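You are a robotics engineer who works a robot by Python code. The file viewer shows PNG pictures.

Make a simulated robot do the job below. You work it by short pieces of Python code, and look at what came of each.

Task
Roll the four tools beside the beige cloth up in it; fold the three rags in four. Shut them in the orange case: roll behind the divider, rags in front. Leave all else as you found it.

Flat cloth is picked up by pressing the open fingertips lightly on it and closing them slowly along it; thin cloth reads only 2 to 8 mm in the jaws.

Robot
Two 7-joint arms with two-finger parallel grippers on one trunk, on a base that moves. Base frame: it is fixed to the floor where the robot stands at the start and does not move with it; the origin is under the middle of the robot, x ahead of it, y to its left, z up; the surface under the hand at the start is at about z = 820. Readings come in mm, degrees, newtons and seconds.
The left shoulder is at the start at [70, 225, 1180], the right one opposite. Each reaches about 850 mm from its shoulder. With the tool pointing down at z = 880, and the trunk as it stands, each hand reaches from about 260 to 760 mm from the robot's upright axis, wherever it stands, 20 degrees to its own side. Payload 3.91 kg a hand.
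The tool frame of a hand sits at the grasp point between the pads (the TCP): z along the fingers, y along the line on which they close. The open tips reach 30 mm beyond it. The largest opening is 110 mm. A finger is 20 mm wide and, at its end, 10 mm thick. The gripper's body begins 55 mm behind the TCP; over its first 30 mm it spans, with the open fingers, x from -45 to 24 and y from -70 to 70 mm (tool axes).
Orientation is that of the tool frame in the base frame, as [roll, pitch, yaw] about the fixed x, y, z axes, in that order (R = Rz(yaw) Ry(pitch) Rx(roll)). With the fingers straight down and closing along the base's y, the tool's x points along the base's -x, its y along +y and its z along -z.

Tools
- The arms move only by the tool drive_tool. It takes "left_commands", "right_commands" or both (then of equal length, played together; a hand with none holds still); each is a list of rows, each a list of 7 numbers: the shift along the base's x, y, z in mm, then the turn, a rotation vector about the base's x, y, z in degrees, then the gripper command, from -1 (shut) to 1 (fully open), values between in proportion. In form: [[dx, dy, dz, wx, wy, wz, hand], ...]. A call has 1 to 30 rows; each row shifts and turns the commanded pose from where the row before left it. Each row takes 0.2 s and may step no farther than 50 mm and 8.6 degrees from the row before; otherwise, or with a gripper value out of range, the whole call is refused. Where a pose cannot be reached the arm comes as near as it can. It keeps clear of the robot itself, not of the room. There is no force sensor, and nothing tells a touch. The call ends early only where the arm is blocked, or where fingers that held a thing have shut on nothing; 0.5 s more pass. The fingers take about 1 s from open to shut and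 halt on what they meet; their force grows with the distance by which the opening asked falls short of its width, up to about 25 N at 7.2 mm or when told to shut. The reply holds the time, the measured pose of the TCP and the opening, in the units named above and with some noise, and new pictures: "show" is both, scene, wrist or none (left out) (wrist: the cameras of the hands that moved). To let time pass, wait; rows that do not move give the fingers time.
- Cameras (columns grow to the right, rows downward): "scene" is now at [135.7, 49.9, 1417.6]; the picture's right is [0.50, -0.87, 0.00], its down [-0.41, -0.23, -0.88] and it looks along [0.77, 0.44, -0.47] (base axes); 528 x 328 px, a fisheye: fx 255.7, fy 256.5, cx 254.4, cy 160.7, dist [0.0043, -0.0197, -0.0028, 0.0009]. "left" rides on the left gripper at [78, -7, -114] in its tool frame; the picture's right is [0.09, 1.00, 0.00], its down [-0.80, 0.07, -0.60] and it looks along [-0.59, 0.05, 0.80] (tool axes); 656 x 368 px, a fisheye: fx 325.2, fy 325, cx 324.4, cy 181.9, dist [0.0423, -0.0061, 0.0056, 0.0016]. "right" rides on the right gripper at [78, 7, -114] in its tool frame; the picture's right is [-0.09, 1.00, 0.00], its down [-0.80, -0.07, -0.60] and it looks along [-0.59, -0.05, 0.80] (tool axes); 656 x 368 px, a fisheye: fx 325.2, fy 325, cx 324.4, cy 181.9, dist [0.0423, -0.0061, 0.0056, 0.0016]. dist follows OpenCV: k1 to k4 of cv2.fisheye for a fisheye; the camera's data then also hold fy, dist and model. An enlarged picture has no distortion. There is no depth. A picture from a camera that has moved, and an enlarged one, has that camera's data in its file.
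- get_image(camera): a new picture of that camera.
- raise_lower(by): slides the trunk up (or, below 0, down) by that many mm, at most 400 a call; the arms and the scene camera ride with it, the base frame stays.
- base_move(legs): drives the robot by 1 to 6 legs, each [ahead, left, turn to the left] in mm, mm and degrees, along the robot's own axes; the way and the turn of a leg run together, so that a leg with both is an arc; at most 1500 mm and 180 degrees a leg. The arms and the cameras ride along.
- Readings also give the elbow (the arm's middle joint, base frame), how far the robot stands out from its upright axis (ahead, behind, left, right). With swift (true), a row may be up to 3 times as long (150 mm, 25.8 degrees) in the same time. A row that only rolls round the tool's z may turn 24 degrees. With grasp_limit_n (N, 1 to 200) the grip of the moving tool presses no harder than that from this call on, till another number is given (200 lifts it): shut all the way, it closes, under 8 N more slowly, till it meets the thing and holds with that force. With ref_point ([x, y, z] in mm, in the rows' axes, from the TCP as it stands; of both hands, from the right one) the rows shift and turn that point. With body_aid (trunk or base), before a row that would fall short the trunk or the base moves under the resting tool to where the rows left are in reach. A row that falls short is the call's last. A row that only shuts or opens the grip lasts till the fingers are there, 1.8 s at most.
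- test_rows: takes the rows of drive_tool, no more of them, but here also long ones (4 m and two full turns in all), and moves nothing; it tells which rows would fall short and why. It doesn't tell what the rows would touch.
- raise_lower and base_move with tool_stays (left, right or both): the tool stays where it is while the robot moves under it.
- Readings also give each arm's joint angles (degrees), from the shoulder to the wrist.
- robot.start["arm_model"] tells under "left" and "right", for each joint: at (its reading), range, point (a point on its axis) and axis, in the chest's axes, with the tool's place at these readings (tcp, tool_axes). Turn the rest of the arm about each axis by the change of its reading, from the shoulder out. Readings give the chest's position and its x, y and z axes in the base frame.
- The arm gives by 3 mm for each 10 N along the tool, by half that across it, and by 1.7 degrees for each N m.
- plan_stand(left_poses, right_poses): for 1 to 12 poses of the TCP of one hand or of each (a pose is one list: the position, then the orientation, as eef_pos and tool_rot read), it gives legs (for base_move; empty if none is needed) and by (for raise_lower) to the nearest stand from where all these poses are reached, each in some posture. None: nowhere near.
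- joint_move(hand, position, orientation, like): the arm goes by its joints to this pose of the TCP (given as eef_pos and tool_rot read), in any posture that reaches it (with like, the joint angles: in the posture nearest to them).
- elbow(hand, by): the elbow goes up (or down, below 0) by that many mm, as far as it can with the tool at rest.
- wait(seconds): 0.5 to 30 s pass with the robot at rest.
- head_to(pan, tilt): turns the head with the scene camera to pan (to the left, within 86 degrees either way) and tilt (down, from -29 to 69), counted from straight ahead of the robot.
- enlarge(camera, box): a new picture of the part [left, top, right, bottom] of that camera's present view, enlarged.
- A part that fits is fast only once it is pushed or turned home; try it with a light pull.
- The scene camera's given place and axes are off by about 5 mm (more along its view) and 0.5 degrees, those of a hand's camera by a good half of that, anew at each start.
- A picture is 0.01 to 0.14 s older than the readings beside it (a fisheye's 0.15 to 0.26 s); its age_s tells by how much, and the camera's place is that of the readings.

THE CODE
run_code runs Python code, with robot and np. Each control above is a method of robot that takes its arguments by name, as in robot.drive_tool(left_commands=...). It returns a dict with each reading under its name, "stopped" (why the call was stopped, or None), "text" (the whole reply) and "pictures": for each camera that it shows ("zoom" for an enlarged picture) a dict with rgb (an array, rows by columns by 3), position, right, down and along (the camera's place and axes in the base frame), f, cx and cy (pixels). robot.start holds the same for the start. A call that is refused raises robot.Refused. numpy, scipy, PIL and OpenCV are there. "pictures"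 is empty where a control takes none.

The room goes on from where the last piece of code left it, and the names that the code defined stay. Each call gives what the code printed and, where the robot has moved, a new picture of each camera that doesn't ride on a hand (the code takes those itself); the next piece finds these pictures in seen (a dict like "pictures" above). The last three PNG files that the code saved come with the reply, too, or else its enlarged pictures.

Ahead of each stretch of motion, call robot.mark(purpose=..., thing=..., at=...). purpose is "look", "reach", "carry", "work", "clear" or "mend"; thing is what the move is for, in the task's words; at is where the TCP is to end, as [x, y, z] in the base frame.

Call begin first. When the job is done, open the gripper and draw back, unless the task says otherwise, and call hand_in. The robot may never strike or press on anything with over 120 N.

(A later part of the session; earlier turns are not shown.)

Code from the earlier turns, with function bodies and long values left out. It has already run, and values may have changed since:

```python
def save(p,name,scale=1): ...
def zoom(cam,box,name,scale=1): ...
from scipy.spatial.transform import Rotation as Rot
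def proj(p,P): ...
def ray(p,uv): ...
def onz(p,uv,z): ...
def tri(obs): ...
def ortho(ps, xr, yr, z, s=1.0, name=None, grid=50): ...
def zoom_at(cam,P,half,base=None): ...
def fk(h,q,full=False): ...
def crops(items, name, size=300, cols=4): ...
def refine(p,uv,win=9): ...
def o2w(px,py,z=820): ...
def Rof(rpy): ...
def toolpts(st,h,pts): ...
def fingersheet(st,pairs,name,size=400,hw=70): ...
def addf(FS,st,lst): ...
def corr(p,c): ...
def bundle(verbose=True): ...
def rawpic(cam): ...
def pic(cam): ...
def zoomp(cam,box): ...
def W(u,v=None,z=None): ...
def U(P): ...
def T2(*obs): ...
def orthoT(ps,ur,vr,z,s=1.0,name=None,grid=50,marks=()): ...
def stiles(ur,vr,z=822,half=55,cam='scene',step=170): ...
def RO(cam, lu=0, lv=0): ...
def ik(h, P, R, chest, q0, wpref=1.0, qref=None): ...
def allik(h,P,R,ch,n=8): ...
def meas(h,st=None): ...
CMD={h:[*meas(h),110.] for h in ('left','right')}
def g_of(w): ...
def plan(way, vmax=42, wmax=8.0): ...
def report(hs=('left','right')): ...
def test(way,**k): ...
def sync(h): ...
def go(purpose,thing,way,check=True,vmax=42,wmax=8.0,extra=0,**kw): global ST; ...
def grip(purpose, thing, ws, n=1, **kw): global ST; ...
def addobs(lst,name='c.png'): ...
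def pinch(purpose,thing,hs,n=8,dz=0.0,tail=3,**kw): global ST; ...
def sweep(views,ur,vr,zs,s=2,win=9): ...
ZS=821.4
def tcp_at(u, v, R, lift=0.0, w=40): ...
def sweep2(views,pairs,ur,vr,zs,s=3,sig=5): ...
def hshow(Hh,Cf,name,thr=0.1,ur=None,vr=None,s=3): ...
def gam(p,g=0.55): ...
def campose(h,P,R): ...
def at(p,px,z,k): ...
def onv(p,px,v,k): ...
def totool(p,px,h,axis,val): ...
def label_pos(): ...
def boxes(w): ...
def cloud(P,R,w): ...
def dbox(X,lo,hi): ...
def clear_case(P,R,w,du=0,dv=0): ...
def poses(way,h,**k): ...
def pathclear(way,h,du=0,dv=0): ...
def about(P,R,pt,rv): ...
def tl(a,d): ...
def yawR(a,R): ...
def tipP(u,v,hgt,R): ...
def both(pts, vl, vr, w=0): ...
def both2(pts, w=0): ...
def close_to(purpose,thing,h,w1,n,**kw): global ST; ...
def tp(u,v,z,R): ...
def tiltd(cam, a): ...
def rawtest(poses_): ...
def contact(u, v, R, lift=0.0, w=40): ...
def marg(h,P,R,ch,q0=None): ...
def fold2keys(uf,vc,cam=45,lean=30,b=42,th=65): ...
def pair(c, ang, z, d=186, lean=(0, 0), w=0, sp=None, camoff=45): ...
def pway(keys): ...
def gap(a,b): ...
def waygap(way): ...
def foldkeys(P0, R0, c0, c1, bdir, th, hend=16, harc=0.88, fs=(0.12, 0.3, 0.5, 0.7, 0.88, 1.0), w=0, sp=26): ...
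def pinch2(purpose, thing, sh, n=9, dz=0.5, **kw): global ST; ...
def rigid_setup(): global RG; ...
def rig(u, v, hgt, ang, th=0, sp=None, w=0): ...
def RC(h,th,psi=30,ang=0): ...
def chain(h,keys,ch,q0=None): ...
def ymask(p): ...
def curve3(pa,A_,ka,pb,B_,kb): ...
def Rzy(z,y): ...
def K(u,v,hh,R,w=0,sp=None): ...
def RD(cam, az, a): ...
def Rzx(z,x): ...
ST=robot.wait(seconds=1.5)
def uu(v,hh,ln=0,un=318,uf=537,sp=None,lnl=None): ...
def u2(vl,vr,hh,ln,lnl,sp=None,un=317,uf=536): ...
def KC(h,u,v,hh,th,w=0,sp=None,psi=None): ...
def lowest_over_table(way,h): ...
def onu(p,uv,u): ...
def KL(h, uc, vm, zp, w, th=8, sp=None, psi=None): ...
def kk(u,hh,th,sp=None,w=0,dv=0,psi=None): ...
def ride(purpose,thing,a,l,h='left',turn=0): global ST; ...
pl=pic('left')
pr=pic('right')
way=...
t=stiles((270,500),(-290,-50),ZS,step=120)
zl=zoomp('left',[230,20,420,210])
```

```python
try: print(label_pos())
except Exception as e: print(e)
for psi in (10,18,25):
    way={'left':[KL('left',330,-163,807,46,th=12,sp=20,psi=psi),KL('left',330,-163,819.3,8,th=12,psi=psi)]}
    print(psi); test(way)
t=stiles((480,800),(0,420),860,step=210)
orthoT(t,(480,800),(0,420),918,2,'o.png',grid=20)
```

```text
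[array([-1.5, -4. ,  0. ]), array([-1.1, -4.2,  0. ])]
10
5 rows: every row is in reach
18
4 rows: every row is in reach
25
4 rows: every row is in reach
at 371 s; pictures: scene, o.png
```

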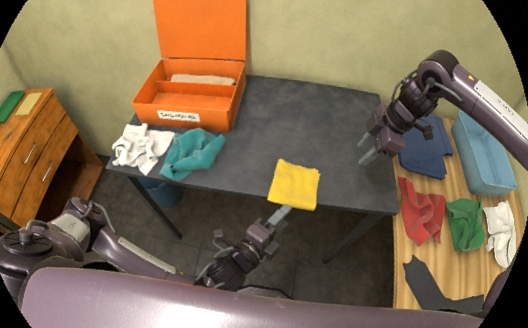

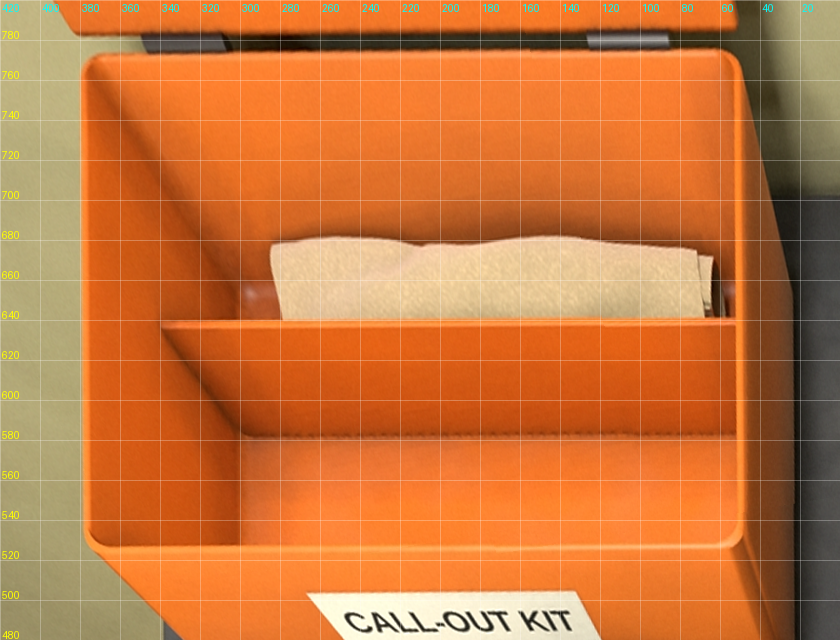

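```python
way={'left':[KL('left',330.5,-161,808,44,th=12,sp=18,psi=10),KL('left',330.5,-161,819.3,10,th=12,sp=5,psi=10)]}
assert lowest_over_table(way,'left')>1.5
go("reach","yellow rag",way)
grip("reach","yellow rag",{'left':0},n=1)
zl=zoomp('left',[230,60,420,230]); save(gam(zl,0.8),'l.png',1.3); save(zoom_at('scene',W(360,-160,825),36),'z.png',1.6)
```

```text
5 rows: every row is in reach
left: at [ 302.6 -155.6  832. ] err [1.7 0.1 1.3] roterr [0.1 0.1 0.1] width 10.6 q [13, 19, -94, 94, 77, -21, -70] elbow [ 42. 169. 953.]
t 372.0 chest z 1235.5 stopped: None
left: at [ 302.3 -155.8  831.7] err [1.4 0.  1. ] roterr [ 0.3 -0.3  0.1] width 6.8 q [13, 18, -94, 94, 77, -21, -70] elbow [ 42. 169. 952.]
t 372.8 chest z 1235.4 stopped: None
at 373 s; pictures: scene, l.png, z.png
```

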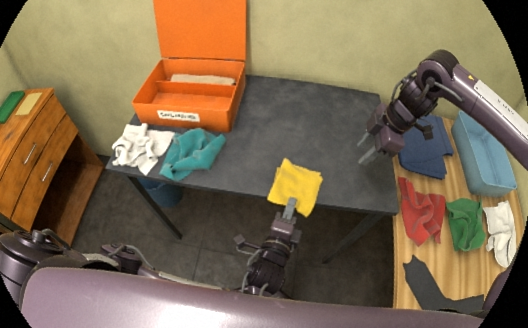

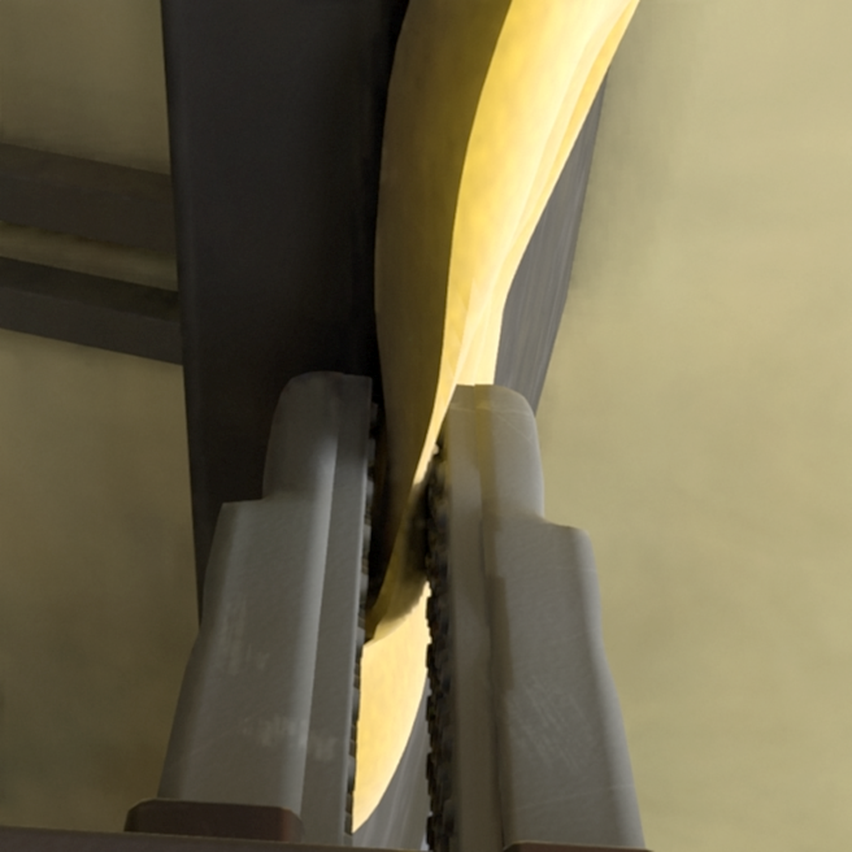

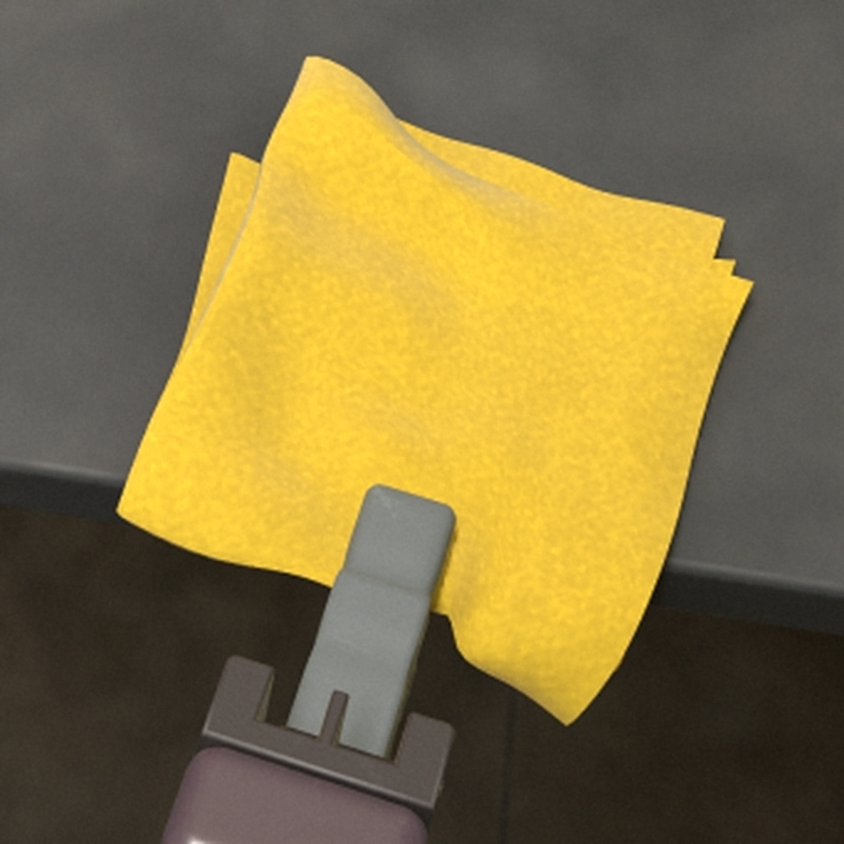

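```python
def RP(th,yaw,psi=0): return RC('left',th,psi,yaw)
way={'left':[K(338,-158,40,RP(22,-10),0,20),K(365,-120,125,RP(42,-28),0,32),K(410,-40,185,RP(52,-55),0,36)]}
assert lowest_over_table(way,'left')>2; pathclear(way,'left',-2,-2)
go("carry","yellow rag",way)
print(clear_case(CMD['left'][0]+[165,0,0],CMD['left'][1],7,-2,-2))
save(zoom_at('scene',W(420,-55,960),40),'z.png',1.5); save(gam(pic('left'),0.7),'l.png',1.3)
```

```text
{'front': 156.2, 'rear': 370.1, 'right': 156.2, 'left': 340.4, 'div': 304.1, 'floor': 220.3, 'lid': 345.9, 'wall': 373.5, 'table': -14.5}
10 rows: left hand would fall short: row 7 (row 7: the arm would meet the robot's body; short by 9.0 mm and 2.0 degrees; another posture of the arm reaches the last pose; with body_aid the robot looks for a place from which the rows are in reach)
Traceback (most recent call last):
  File "code158", line 4, in <module>
    go("carry","yellow rag",way)
    ~~^^^^^^^^^^^^^^^^^^^^^^^^^^
  File "code15", line 63, in go
    if check and not test(way,vmax=vmax,wmax=wmax): raise RuntimeError('out of reach')
                                                    ^^^^^^^^^^^^^^^^^^^^^^^^^^^^^^^^^^
RuntimeError: out of reach
at 373 s; pictures: scene
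```

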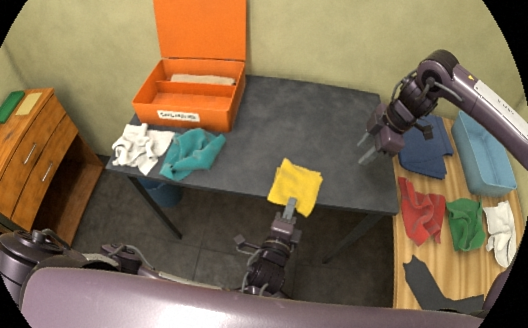

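```python
way={'left':[K(336,-150,40,RP(20,-16),0,20),K(375,-90,115,RP(36,-42),0,32),K(425,-10,185,RP(52,-66),0,36)]}
assert lowest_over_table(way,'left')>2; pathclear(way,'left',-2,-2)
go("carry","yellow rag",way)
print(clear_case(CMD['left'][0]+[165,0,0],CMD['left'][1],7,-2,-2))
save(zoom_at('scene',W(430,-30,960),40),'z.png',1.5); save(gam(pic('left'),0.7),'l.png',1.3)
```

```text
{'front': 131.4, 'rear': 340.8, 'right': 131.4, 'left': 313.1, 'div': 282.5, 'floor': 201.5, 'lid': 312.6, 'wall': 339.7, 'table': -14.7}
10 rows: every row is in reach
left: at [ 418.4    8.4 1030.3] err [0.9 1.5 0.3] roterr [-0.3 -0.   0.1] width 4.2 q [70, 60, -64, 110, -65, 6, -18] elbow [ 134.  343. 1187.]
t 375.7 chest z 1234.8 stopped: None
{'front': 109.2, 'rear': 197.2, 'right': 92.5, 'left': 305.4, 'div': 153.9, 'floor': 180.1, 'lid': 149.6, 'wall': 174.7, 'table': 178.7}
at 376 s; pictures: scene, z.png, l.png
```

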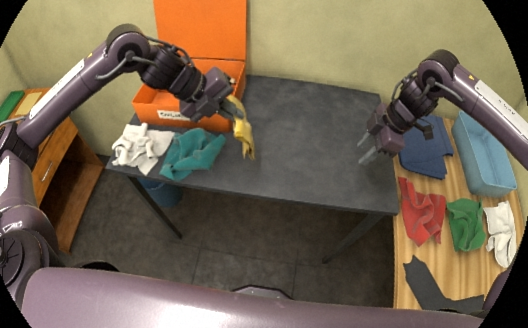

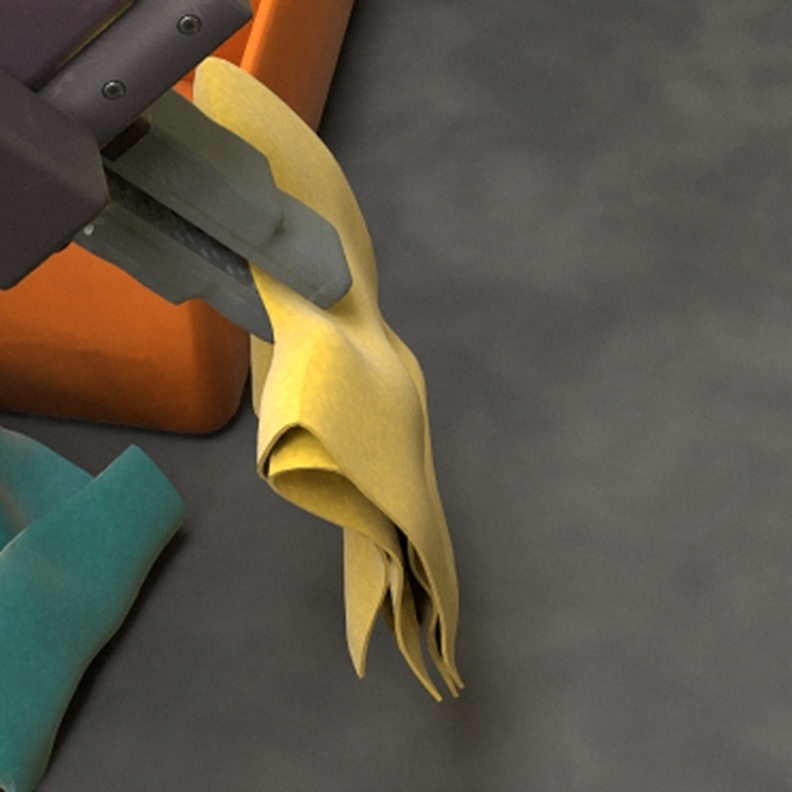

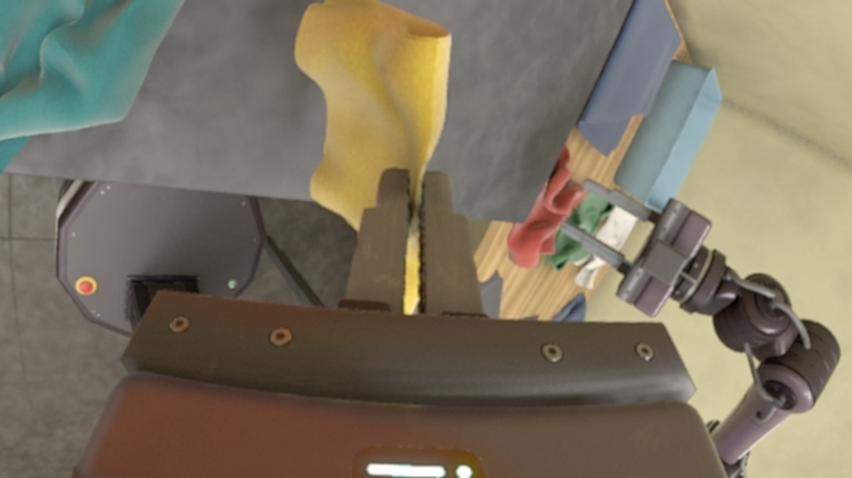

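```python
ride("carry","yellow rag",165,0)
R=RP(52,-90)
way={'left':[K(602,50,172,RP(52,-82),0,30),K(604,86,135,R,0,24),K(604,100,102,R,0,18),K(604,135,70,R,0,20),K(604,170,38,R,0,20),K(604,186,19,R,0,14)]}
def minclear(way,h,w=None,skip=('table',)):
    cs=[clear_case(P,R,max(w_ if w is None else w,3),-2,-3) for P,R,w_ in poses(way,h)]
    m={k:min(c[k] for c in cs) for k in cs[0]}; print(m); return min(v for k,v in m.items() if k not in skip)
assert minclear(way,'left',7)>5
go("carry","yellow rag",way)
save(zoom_at('scene',W(604,170,850),45),'z.png',1.6); save(gam(pic('left'),0.8),'l.png',1.4)
```

```text
None chest [  79.1 -131.9 1234.8] moved [167.2   1.3  -0.5]
{'front': 33.0, 'rear': 67.2, 'right': 38.6, 'left': 60.0, 'div': 43.7, 'floor': 8.1, 'lid': 74.0, 'wall': 129.0, 'table': 12.7}
13 rows: every row is in reach
left: at [604.1 205.2 865. ] err [0.1 0.7 1. ] roterr [-0.3  0.2  0.5] width 4.2 q [73, 55, -90, 60, -68, 37, -84] elbow [ 322.  327. 1178.]
t 382.9 chest z 1234.6 stopped: None
at 383 s; pictures: scene, z.png, l.png
```

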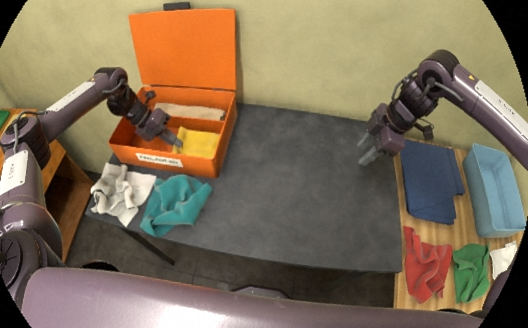

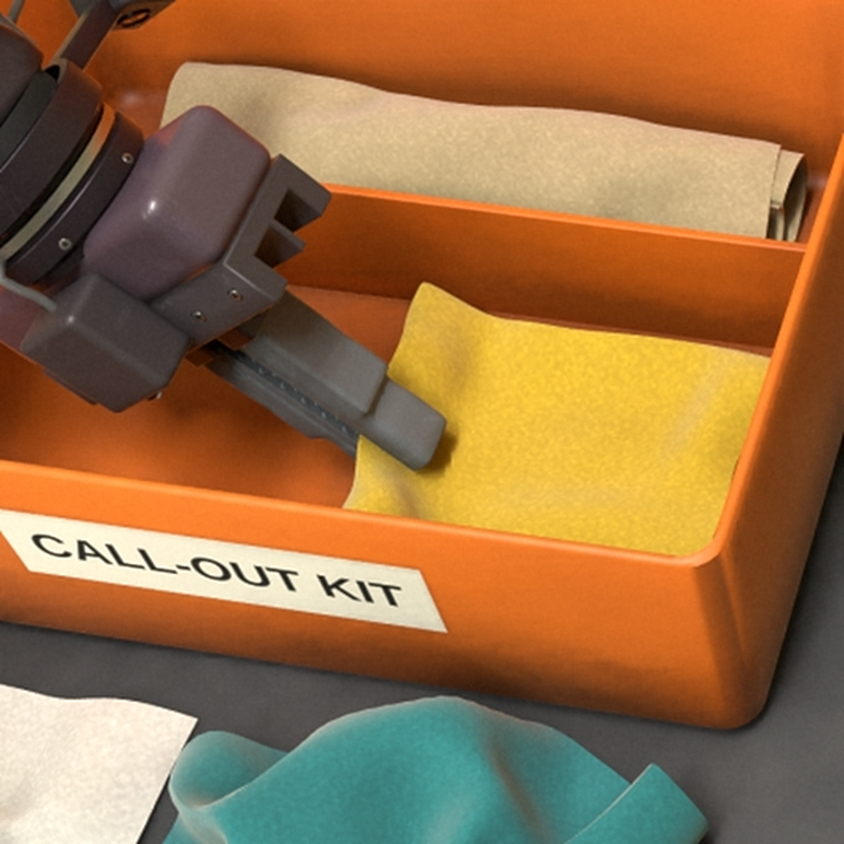

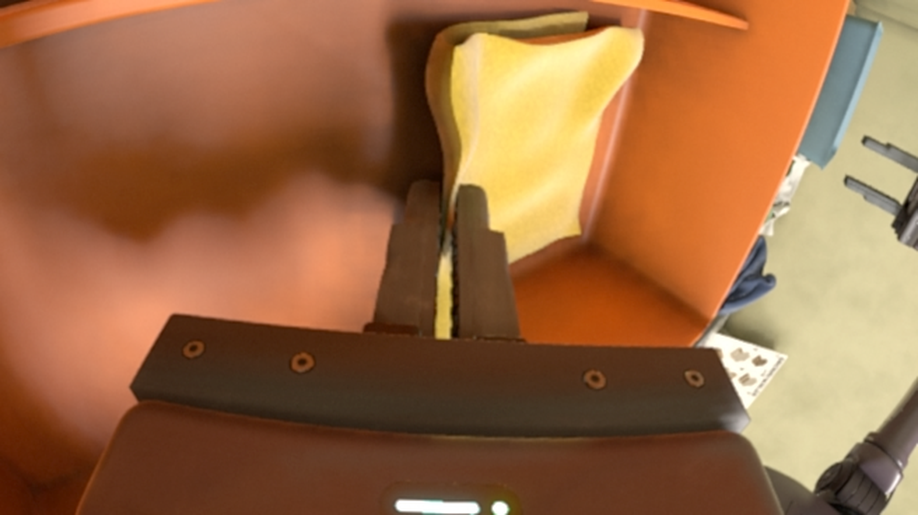

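```python
t=stiles((315,535),(30,460),ZS,step=110)
orthoT([gam(x,0.8) for x in t],(315,535),(30,460),ZS+1,3.6,'o.png',grid=20)
save(gam(zoom_at('scene',W(425,145,825),42),0.75),'z.png',1.9)
```

```text
at 383 s; pictures: o.png, z.png
```

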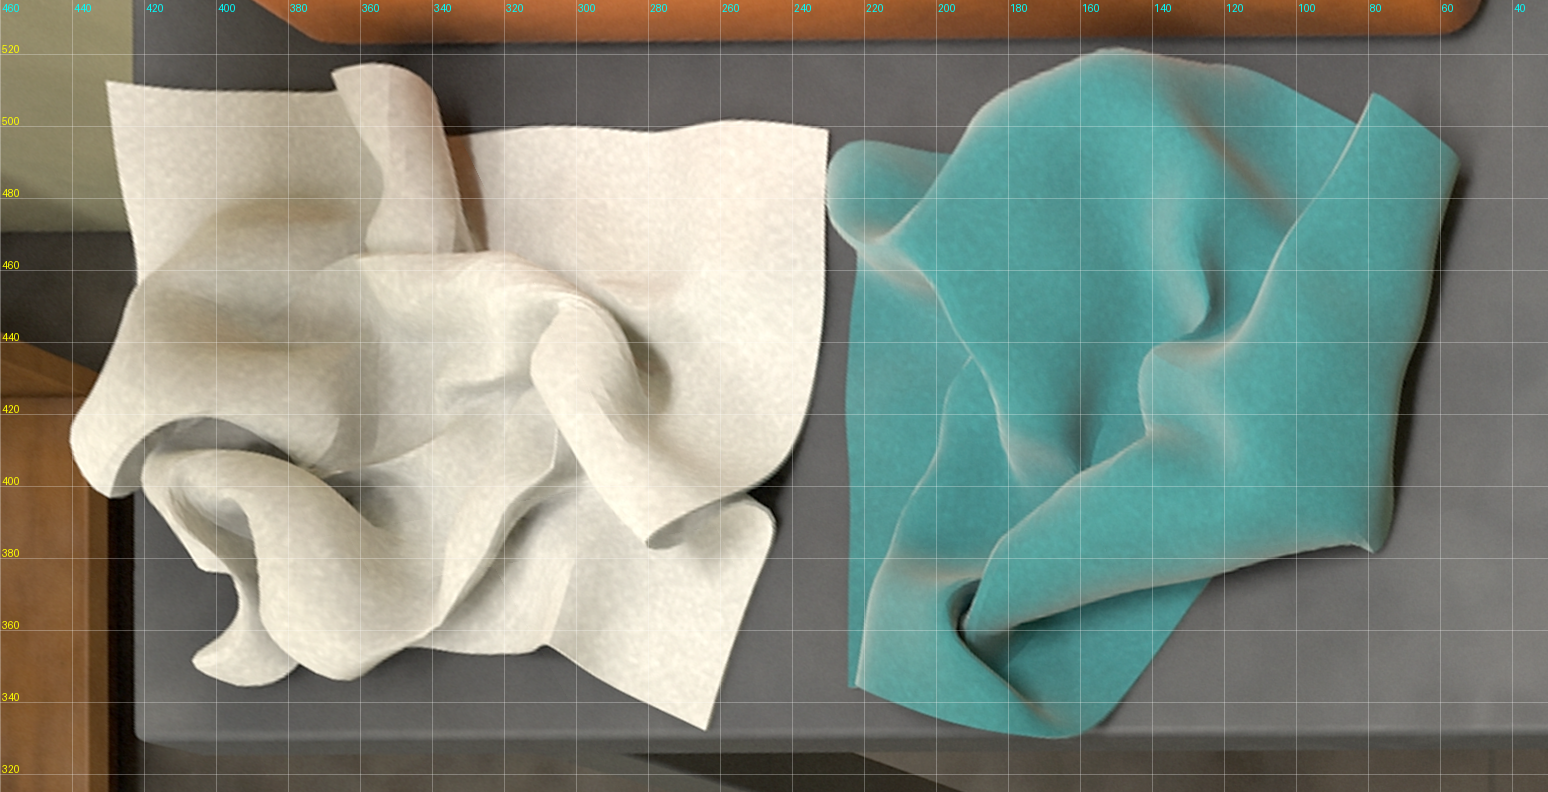

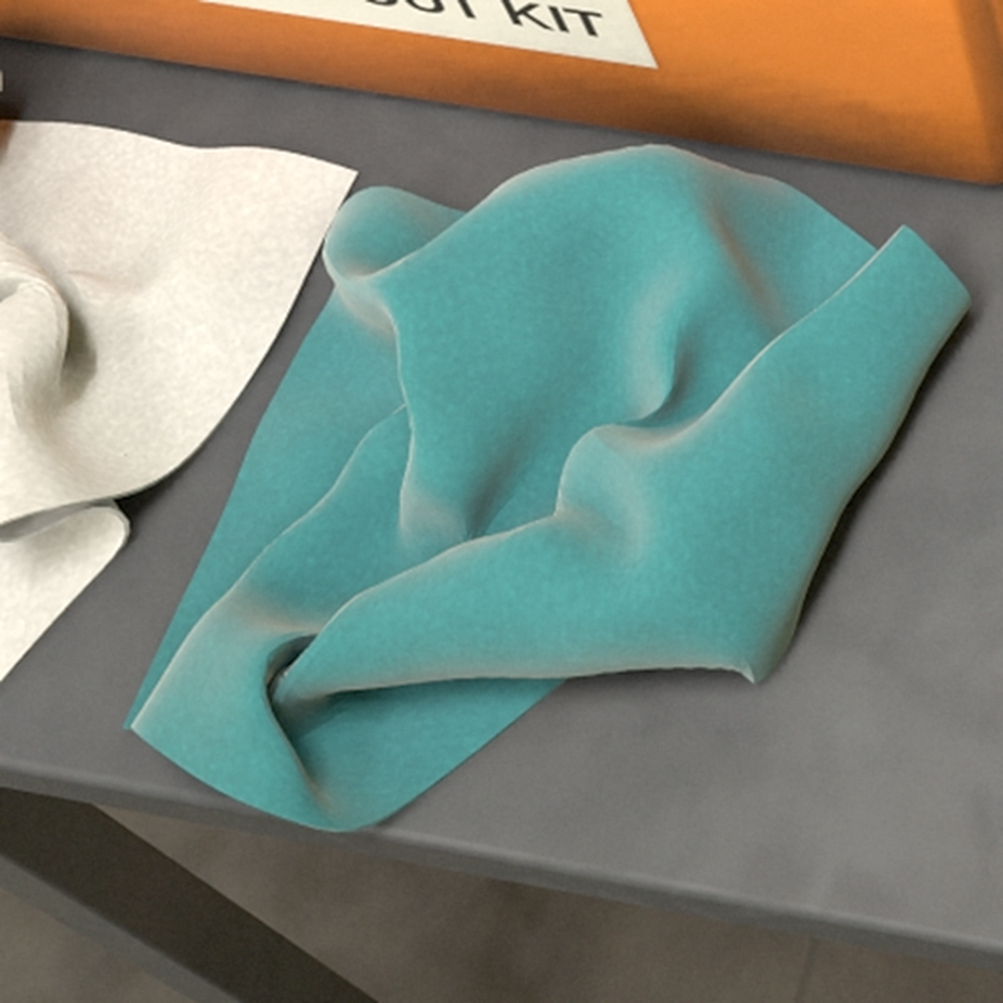

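```python
grip("clear","yellow rag",{'left':16},n=1)
way={'left':[K(604,214,27,RP(54,-90),18,16),K(600,228,70,RP(66,-80),24,30),K(575,228,135,RD(25,-70,12),32,36),K(480,220,135,RO(66),40,40),K(430,215.5,45,RO(90),40,34),K(428,215.5,12,RO(90),40,18),K(428,215.5,-1.8,RO(90),40,9)]}
assert minclear(way,'left')>1.5
go("reach","teal rag",way,extra=1)
save(gam(zoom_at('left',W(428,215,822),90),0.8),'l.png',1.2); save(zoom_at('scene',W(604,140,850),36),'z.png',1.5)
```

```text
left: at [604.1 205.6 864.7] err [0.1 1.1 0.7] roterr [-0.3  0.2  0. ] width 16.3 q [73, 54, -91, 59, -69, 37, -85] elbow [ 324.  325. 1179.]
t 383.7 chest z 1234.6 stopped: None
{'front': 32.0, 'rear': 67.9, 'right': 134.3, 'left': 37.4, 'div': 48.8, 'floor': 8.5, 'lid': 74.4, 'wall': 129.0, 'table': 0.2}
18 rows: every row is in reach
left: at [427.5 215.7 852.2] err [-0.5  0.2  2.6] roterr [ 0.1 -0.2 -0.1] width 40.3 q [99, 77, -125, 117, -65, -10, 37] elbow [ 224.  382. 1237.]
t 387.8 chest z 1234.8 stopped: None
at 388 s; pictures: scene, l.png, z.png
```

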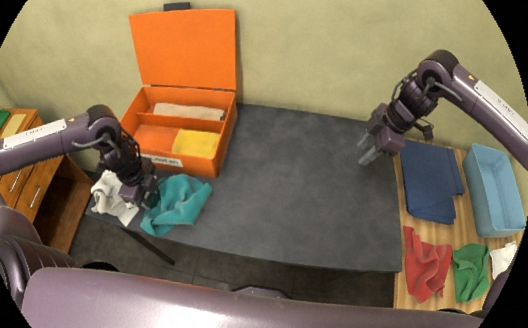

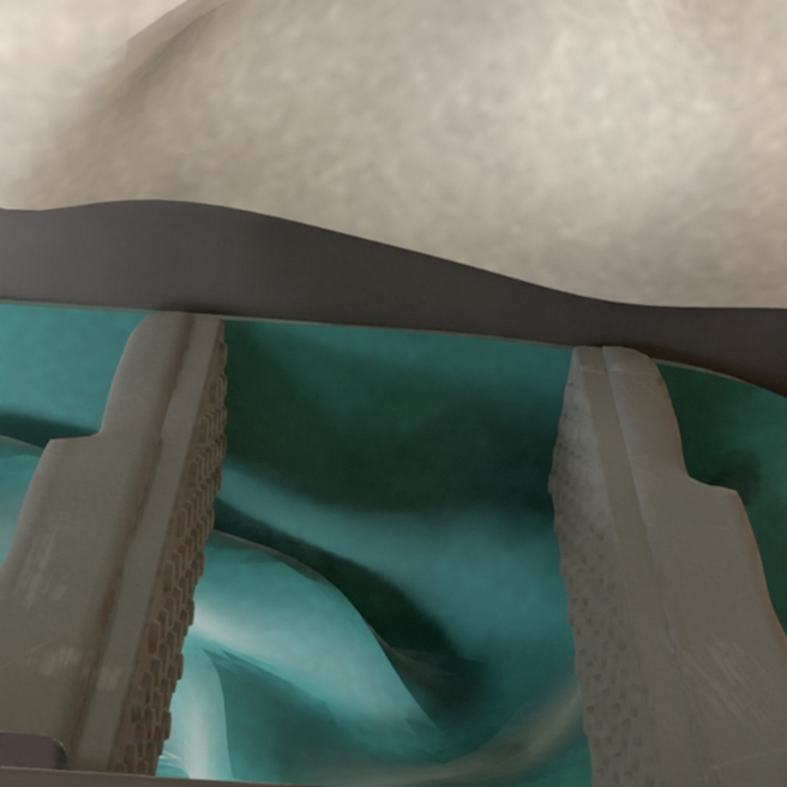

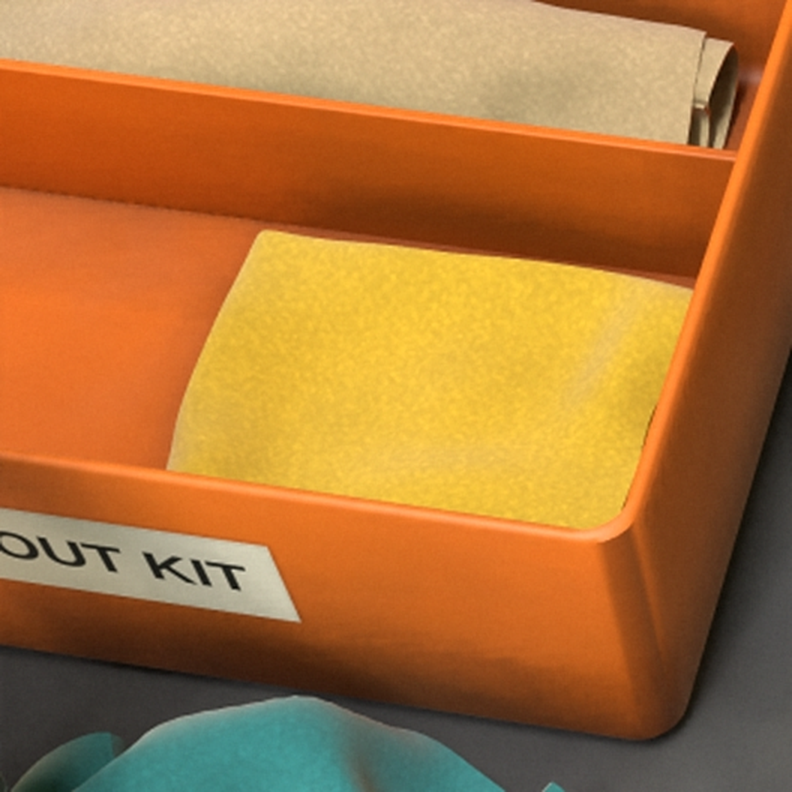

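```python
pinch("reach","teal rag",['left'],n=9,dz=0.5)
assert 1.5<ST['left_width']<7
way={'left':[K(428,208,50,RO(90),0,22),K(445,140,190,RO(85,0,-8),0,36),K(490,0,280,RO(78,0,-15),0,38),K(520,-100,285,RO(75,0,-18),0,30)],
     'right':[K(585,-312,122,RO(-90,0,17),40),K(560,-315,130,RO(-90,0,30),42),K(535,-318,140,RO(-90,0,45),44),K(520,-320,150,RO(-90,0,60),44)]}
assert minclear(way,'left')>5
go("work","teal rag",way)
ST=robot.wait(seconds=3)
zs=zoom_at('scene',W(520,-100,970),75); save(gam(zs,0.8),'z.png',1.7)
pl=pic('left'); save(gam(pl,0.7),'l.png',1.4); pr=pic('right'); save(gam(pr,0.6),'r.png',1.4)
```

```text
left: at [427.8 215.6 852.5] err [-0.2  0.1  2.4] roterr [-0.2 -0.1  0.1] width 2.3 q [99, 77, -125, 117, -65, -10, 37] elbow [ 224.  383. 1237.]
t 392.0 chest z 1234.7 stopped: None
{'front': 37.2, 'rear': 284.0, 'right': 137.0, 'left': 103.9, 'div': 201.4, 'floor': 83.5, 'lid': 247.9, 'wall': 249.7, 'table': 17.2}
15 rows: every row is in reach
left: at [ 519.8  -89.7 1136.2] err [-0.2  1.1  1.3] roterr [ 0.  -0.5  0.4] width 2.3 q [129, 33, -109, 108, -62, 35, 68] elbow [ 349.  242. 1394.]
right: at [ 519.3 -346.1  986.8] err [-0.7 -0.2  0.4] roterr [ 0.1 -0.3 -0. ] width 42.6 q [81, 78, -97, 104, -41, 46, 40] elbow [ 227. -645. 1220.]
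t 396.2 chest z 1234.8 stopped: None
at 401 s; pictures: scene, z.png, l.png, r.png
```

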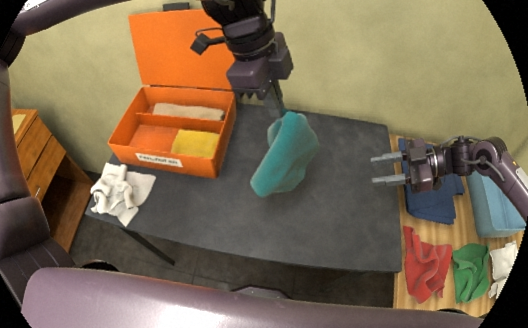

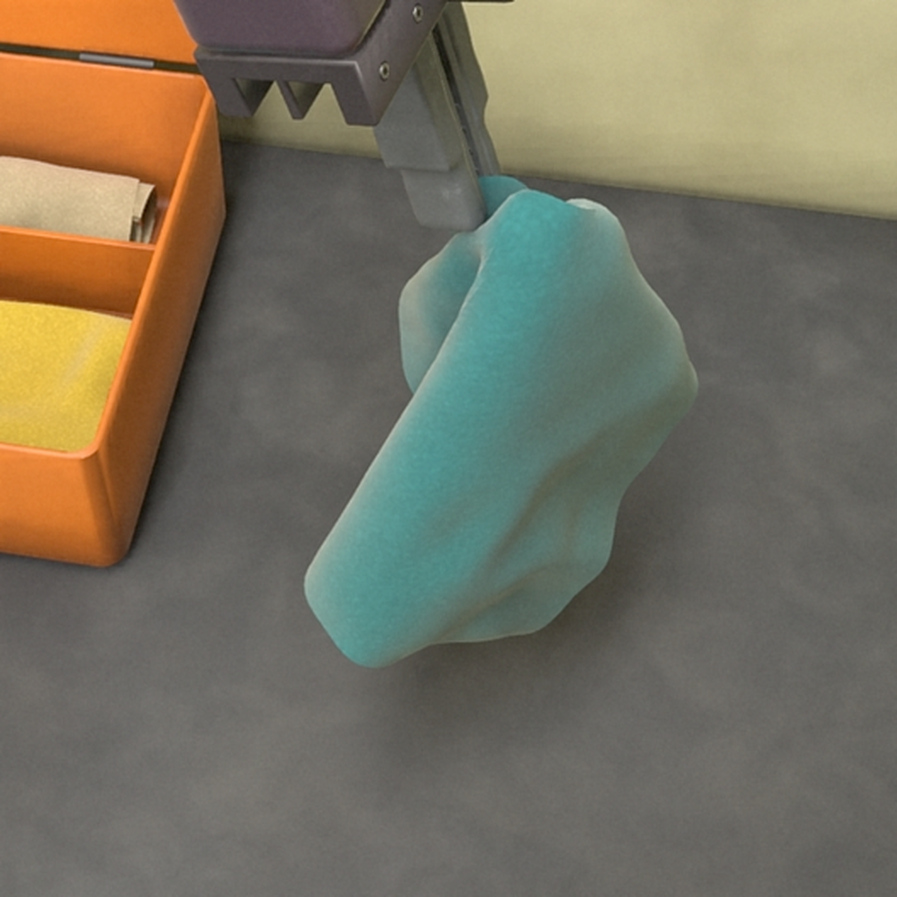

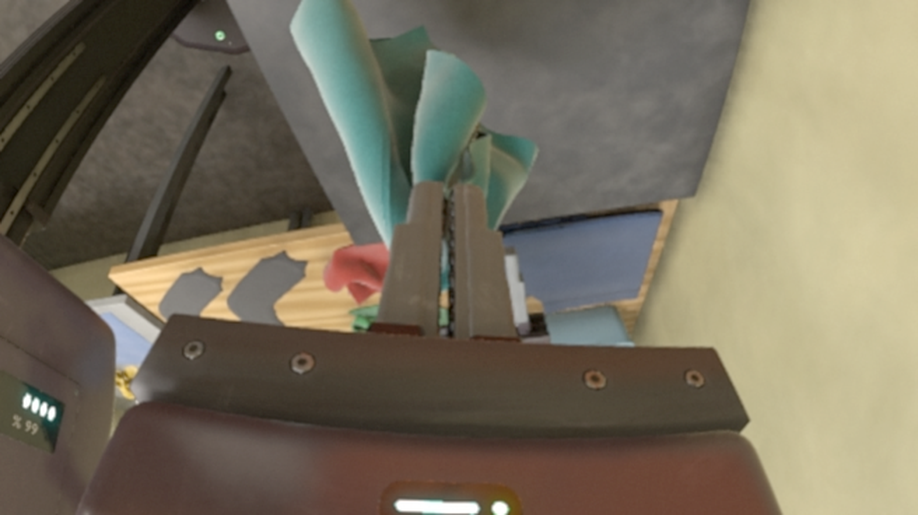

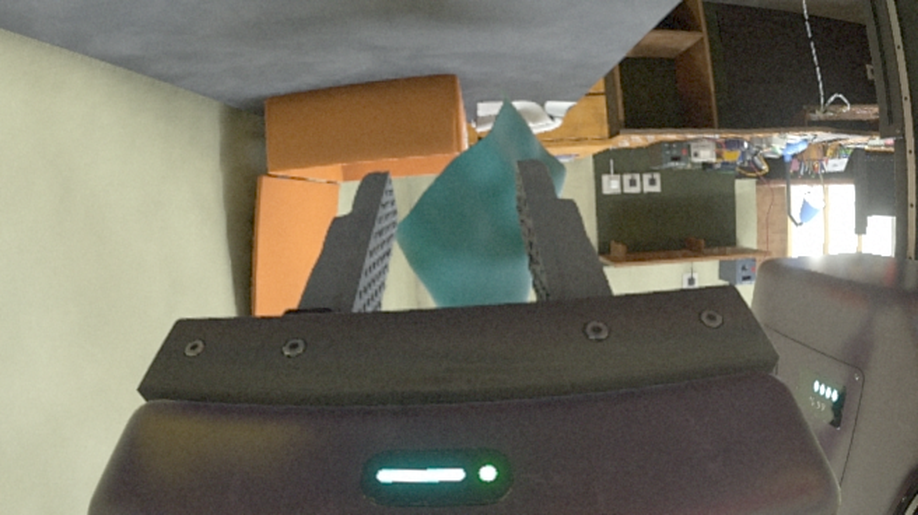

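```python
zl=zoomp('left',[190,0,410,200]); save(gam(zl,0.7),'l.png',1.4)
zr=zoomp('right',[260,50,430,230]); save(gam(zr,0.5),'r.png',1.4)
zs=zoom_at('scene',W(500,-110,990),55); save(gam(zs,0.8),'z.png',1.7)
```

```text
at 401 s; pictures: l.png, r.png, z.png
```

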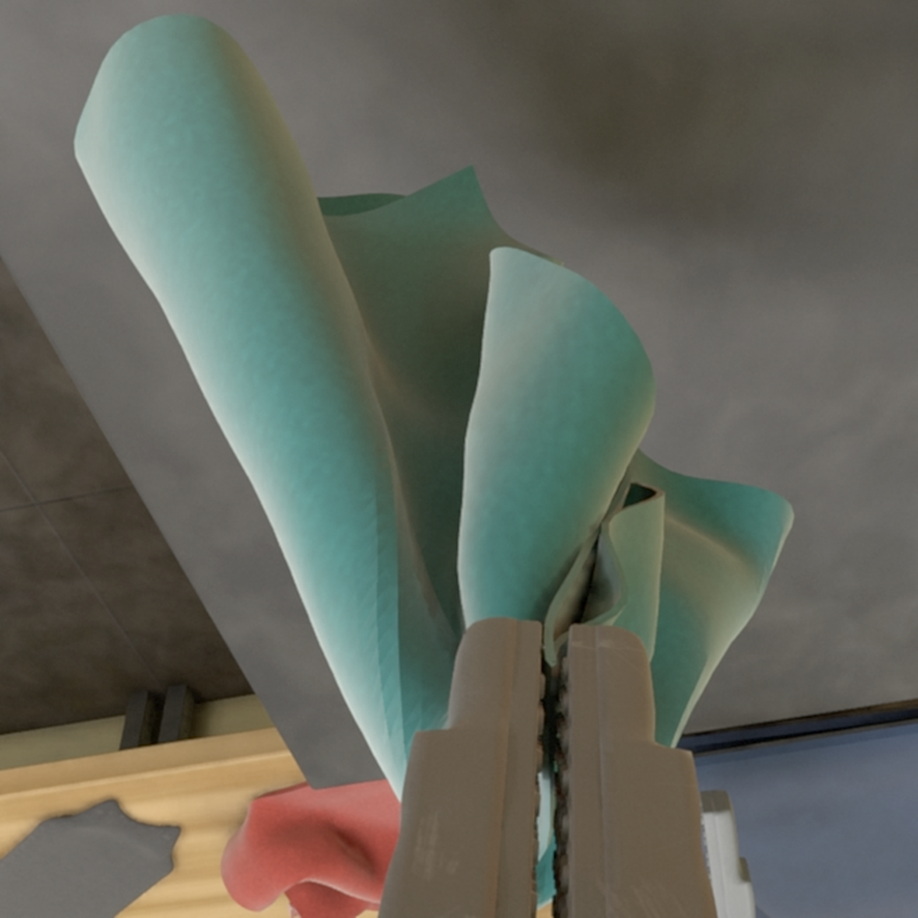

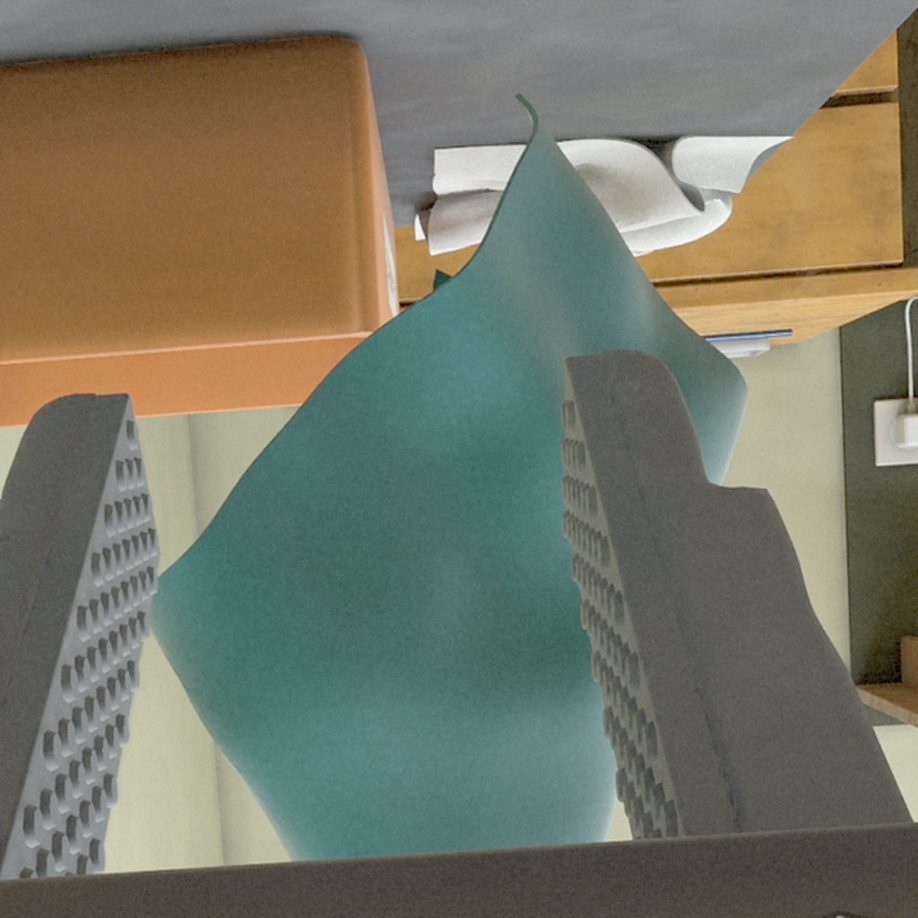

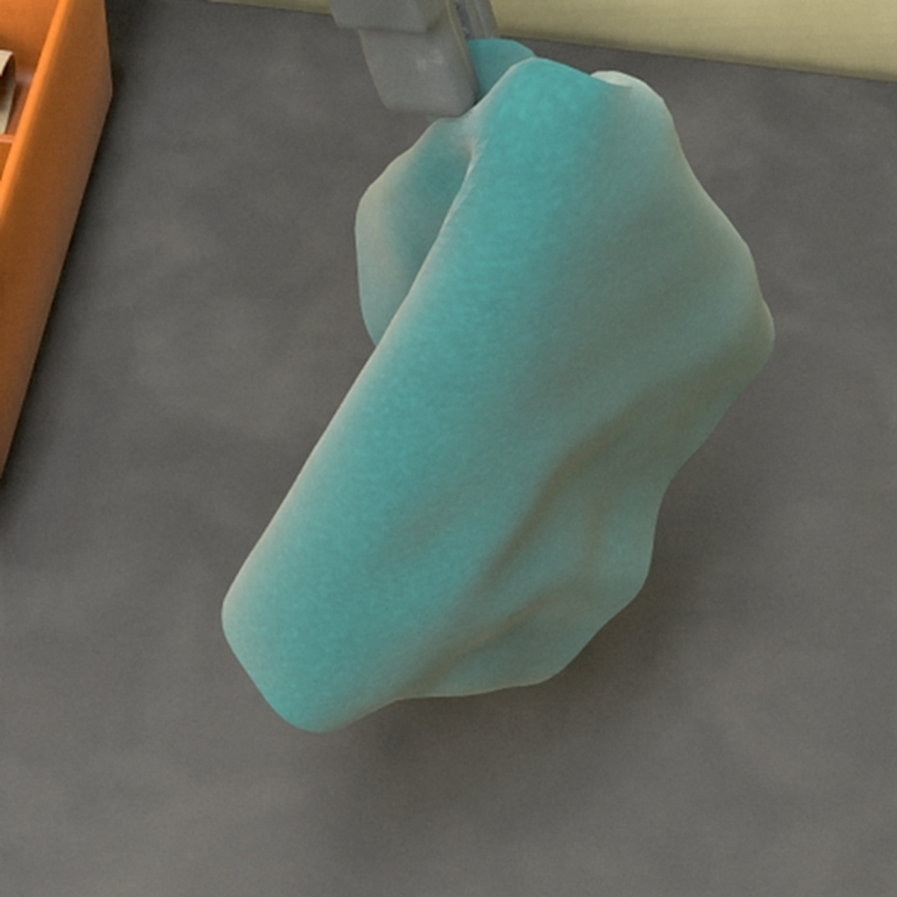

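```python
X,e=tri([(zl,(472/1.4,166/1.4)),(zr,(437/1.4,271/1.4))]); print('L472-R437',U(X).round(0),e)
X,e=tri([(zl,(472/1.4,166/1.4)),(zr,(518/1.4,95/1.4))]); print('L472-R518',U(X).round(0),e)
sil=[(774,340),(720,415),(665,495),(648,580),(600,630),(550,680),(480,692),(400,700),(320,733),(260,680),(222,615)]
print('far edge'); curve3(zr,[(518,95),(535,125),(505,195),(475,255),(400,315),(320,380),(240,480),(160,578)],1.4,zs,sil[:6],1.7)
print('near edge'); curve3(zr,[(518,95),(545,130),(600,205),(650,285),(700,335),(746,385)],1.4,zs,sil[3:],1.7)
print('left cam'); curve3(zr,[(518,95),(535,125),(505,195),(475,255)],1.4,zl,[(318,198),(370,194),(410,196),(472,166),(495,225),(560,262)],1.4)
```

```text
L472-R437 [ 508. -115.  922.] [1.0, 1.0]
L472-R518 [ 496. -132.  887.] [9.4, 9.4]
far edge
(518, 95) [550. 680.] [ 489. -151.  893.] 0.6
(535, 125) [550. 680.] [ 486. -150.  899.] 0.6
(505, 195) [588. 642.] [ 492. -159.  914.] 0.1
(475, 255) [626. 603.] [ 500. -168.  927.] 0.0
(400, 315) [656. 541.] [ 515. -173.  938.] 0.2
(320, 380) [681. 472.] [ 532. -178.  950.] 0.1
(240, 480) [734. 396.] [ 548. -188.  968.] 0.2
(160, 578) [774. 340.] [ 561. -197.  984.] 3.0
near edge
(518, 95) [521. 685.] [ 488. -143.  890.] 0.0
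(545, 130) [495. 690.] [ 482. -135.  896.] 0.0
(600, 205) [403. 700.] [ 467. -109.  908.] 0.0
(650, 285) [393. 703.] [ 456. -106.  928.] 0.0
(700, 335) [350. 721.] [443. -96. 939.] 0.0
(746, 385) [320. 733.] [432. -89. 952.] 0.4
left cam
(518, 95) [408. 196.] [ 487. -135.  888.] 0.1
(535, 125) [392. 195.] [ 483. -131.  894.] 0.1
(505, 195) [413. 195.] [ 491. -125.  908.] 0.1
(475, 255) [433. 185.] [ 498. -119.  919.] 0.1
at 401 s; pictures: none, as the robot has not moved
```

```python
Cn=np.array([488.,-137,888]); Q=Rot.from_euler('z',-22,degrees=True).as_matrix()
P0,R0=CMD['left'][0],CMD['left'][1]
pv=np.array([505,-115,0.]); up=np.array([15,0,78.])
P1=pv+Q@(P0-pv)+up; R1=Q@R0; Cn=pv+Q@(Cn-pv)+up; hz=Q@np.array([-0.55,0.83,0]); print(Cn,hz)
R=Rzx(hz+[0,0,0.10],(0,0,-1))
way={'left':[(P1,R1,0,18)],'right':[(Cn+[0,0,17]-(60+30)*R[:,2],R,44)]}
waygap(way); assert minclear(way,'right',skip=())>8
go("reach","teal rag",way)
ST=robot.wait(seconds=3)
zr=zoomp('right',[220,50,430,230]); save(gam(zr,0.5),'r.png',1.4)
zs=zoom_at('scene',W(*Cn)+[0,0,30],40); save(gam(zs,0.8),'z.png',1.7)
zl=zoomp('left',[190,0,410,200]); save(gam(zl,0.7),'l.png',1.4)
```

```text
[ 495.99652942 -129.02973271  966.        ] [-0.19902765  0.97559623  0.        ]
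hand gap 208.5
{'front': 234.7, 'rear': 328.3, 'right': 234.3, 'left': 558.3, 'div': 283.7, 'floor': 270.1, 'lid': 332.7, 'wall': 235.3, 'table': 43.6}
5 rows: every row is in reach
left: at [ 542.7  -97.3 1215.3] err [-0.3  0.8  2.4] roterr [ 0.1 -0.3 -0. ] width 2.3 q [138, 22, -115, 90, -68, 57, 38] elbow [ 337.  187. 1443.]
right: at [ 513.4 -217.7  975.1] err [-0.5 -0.9  1.1] roterr [ 0.3 -0.  -0.3] width 42.6 q [55, 56, -89, 92, -4, 67, 53] elbow [ 295. -595. 1131.]
t 402.2 chest z 1234.3 stopped: None
at 405 s; pictures: scene, r.png, z.png, l.png
```

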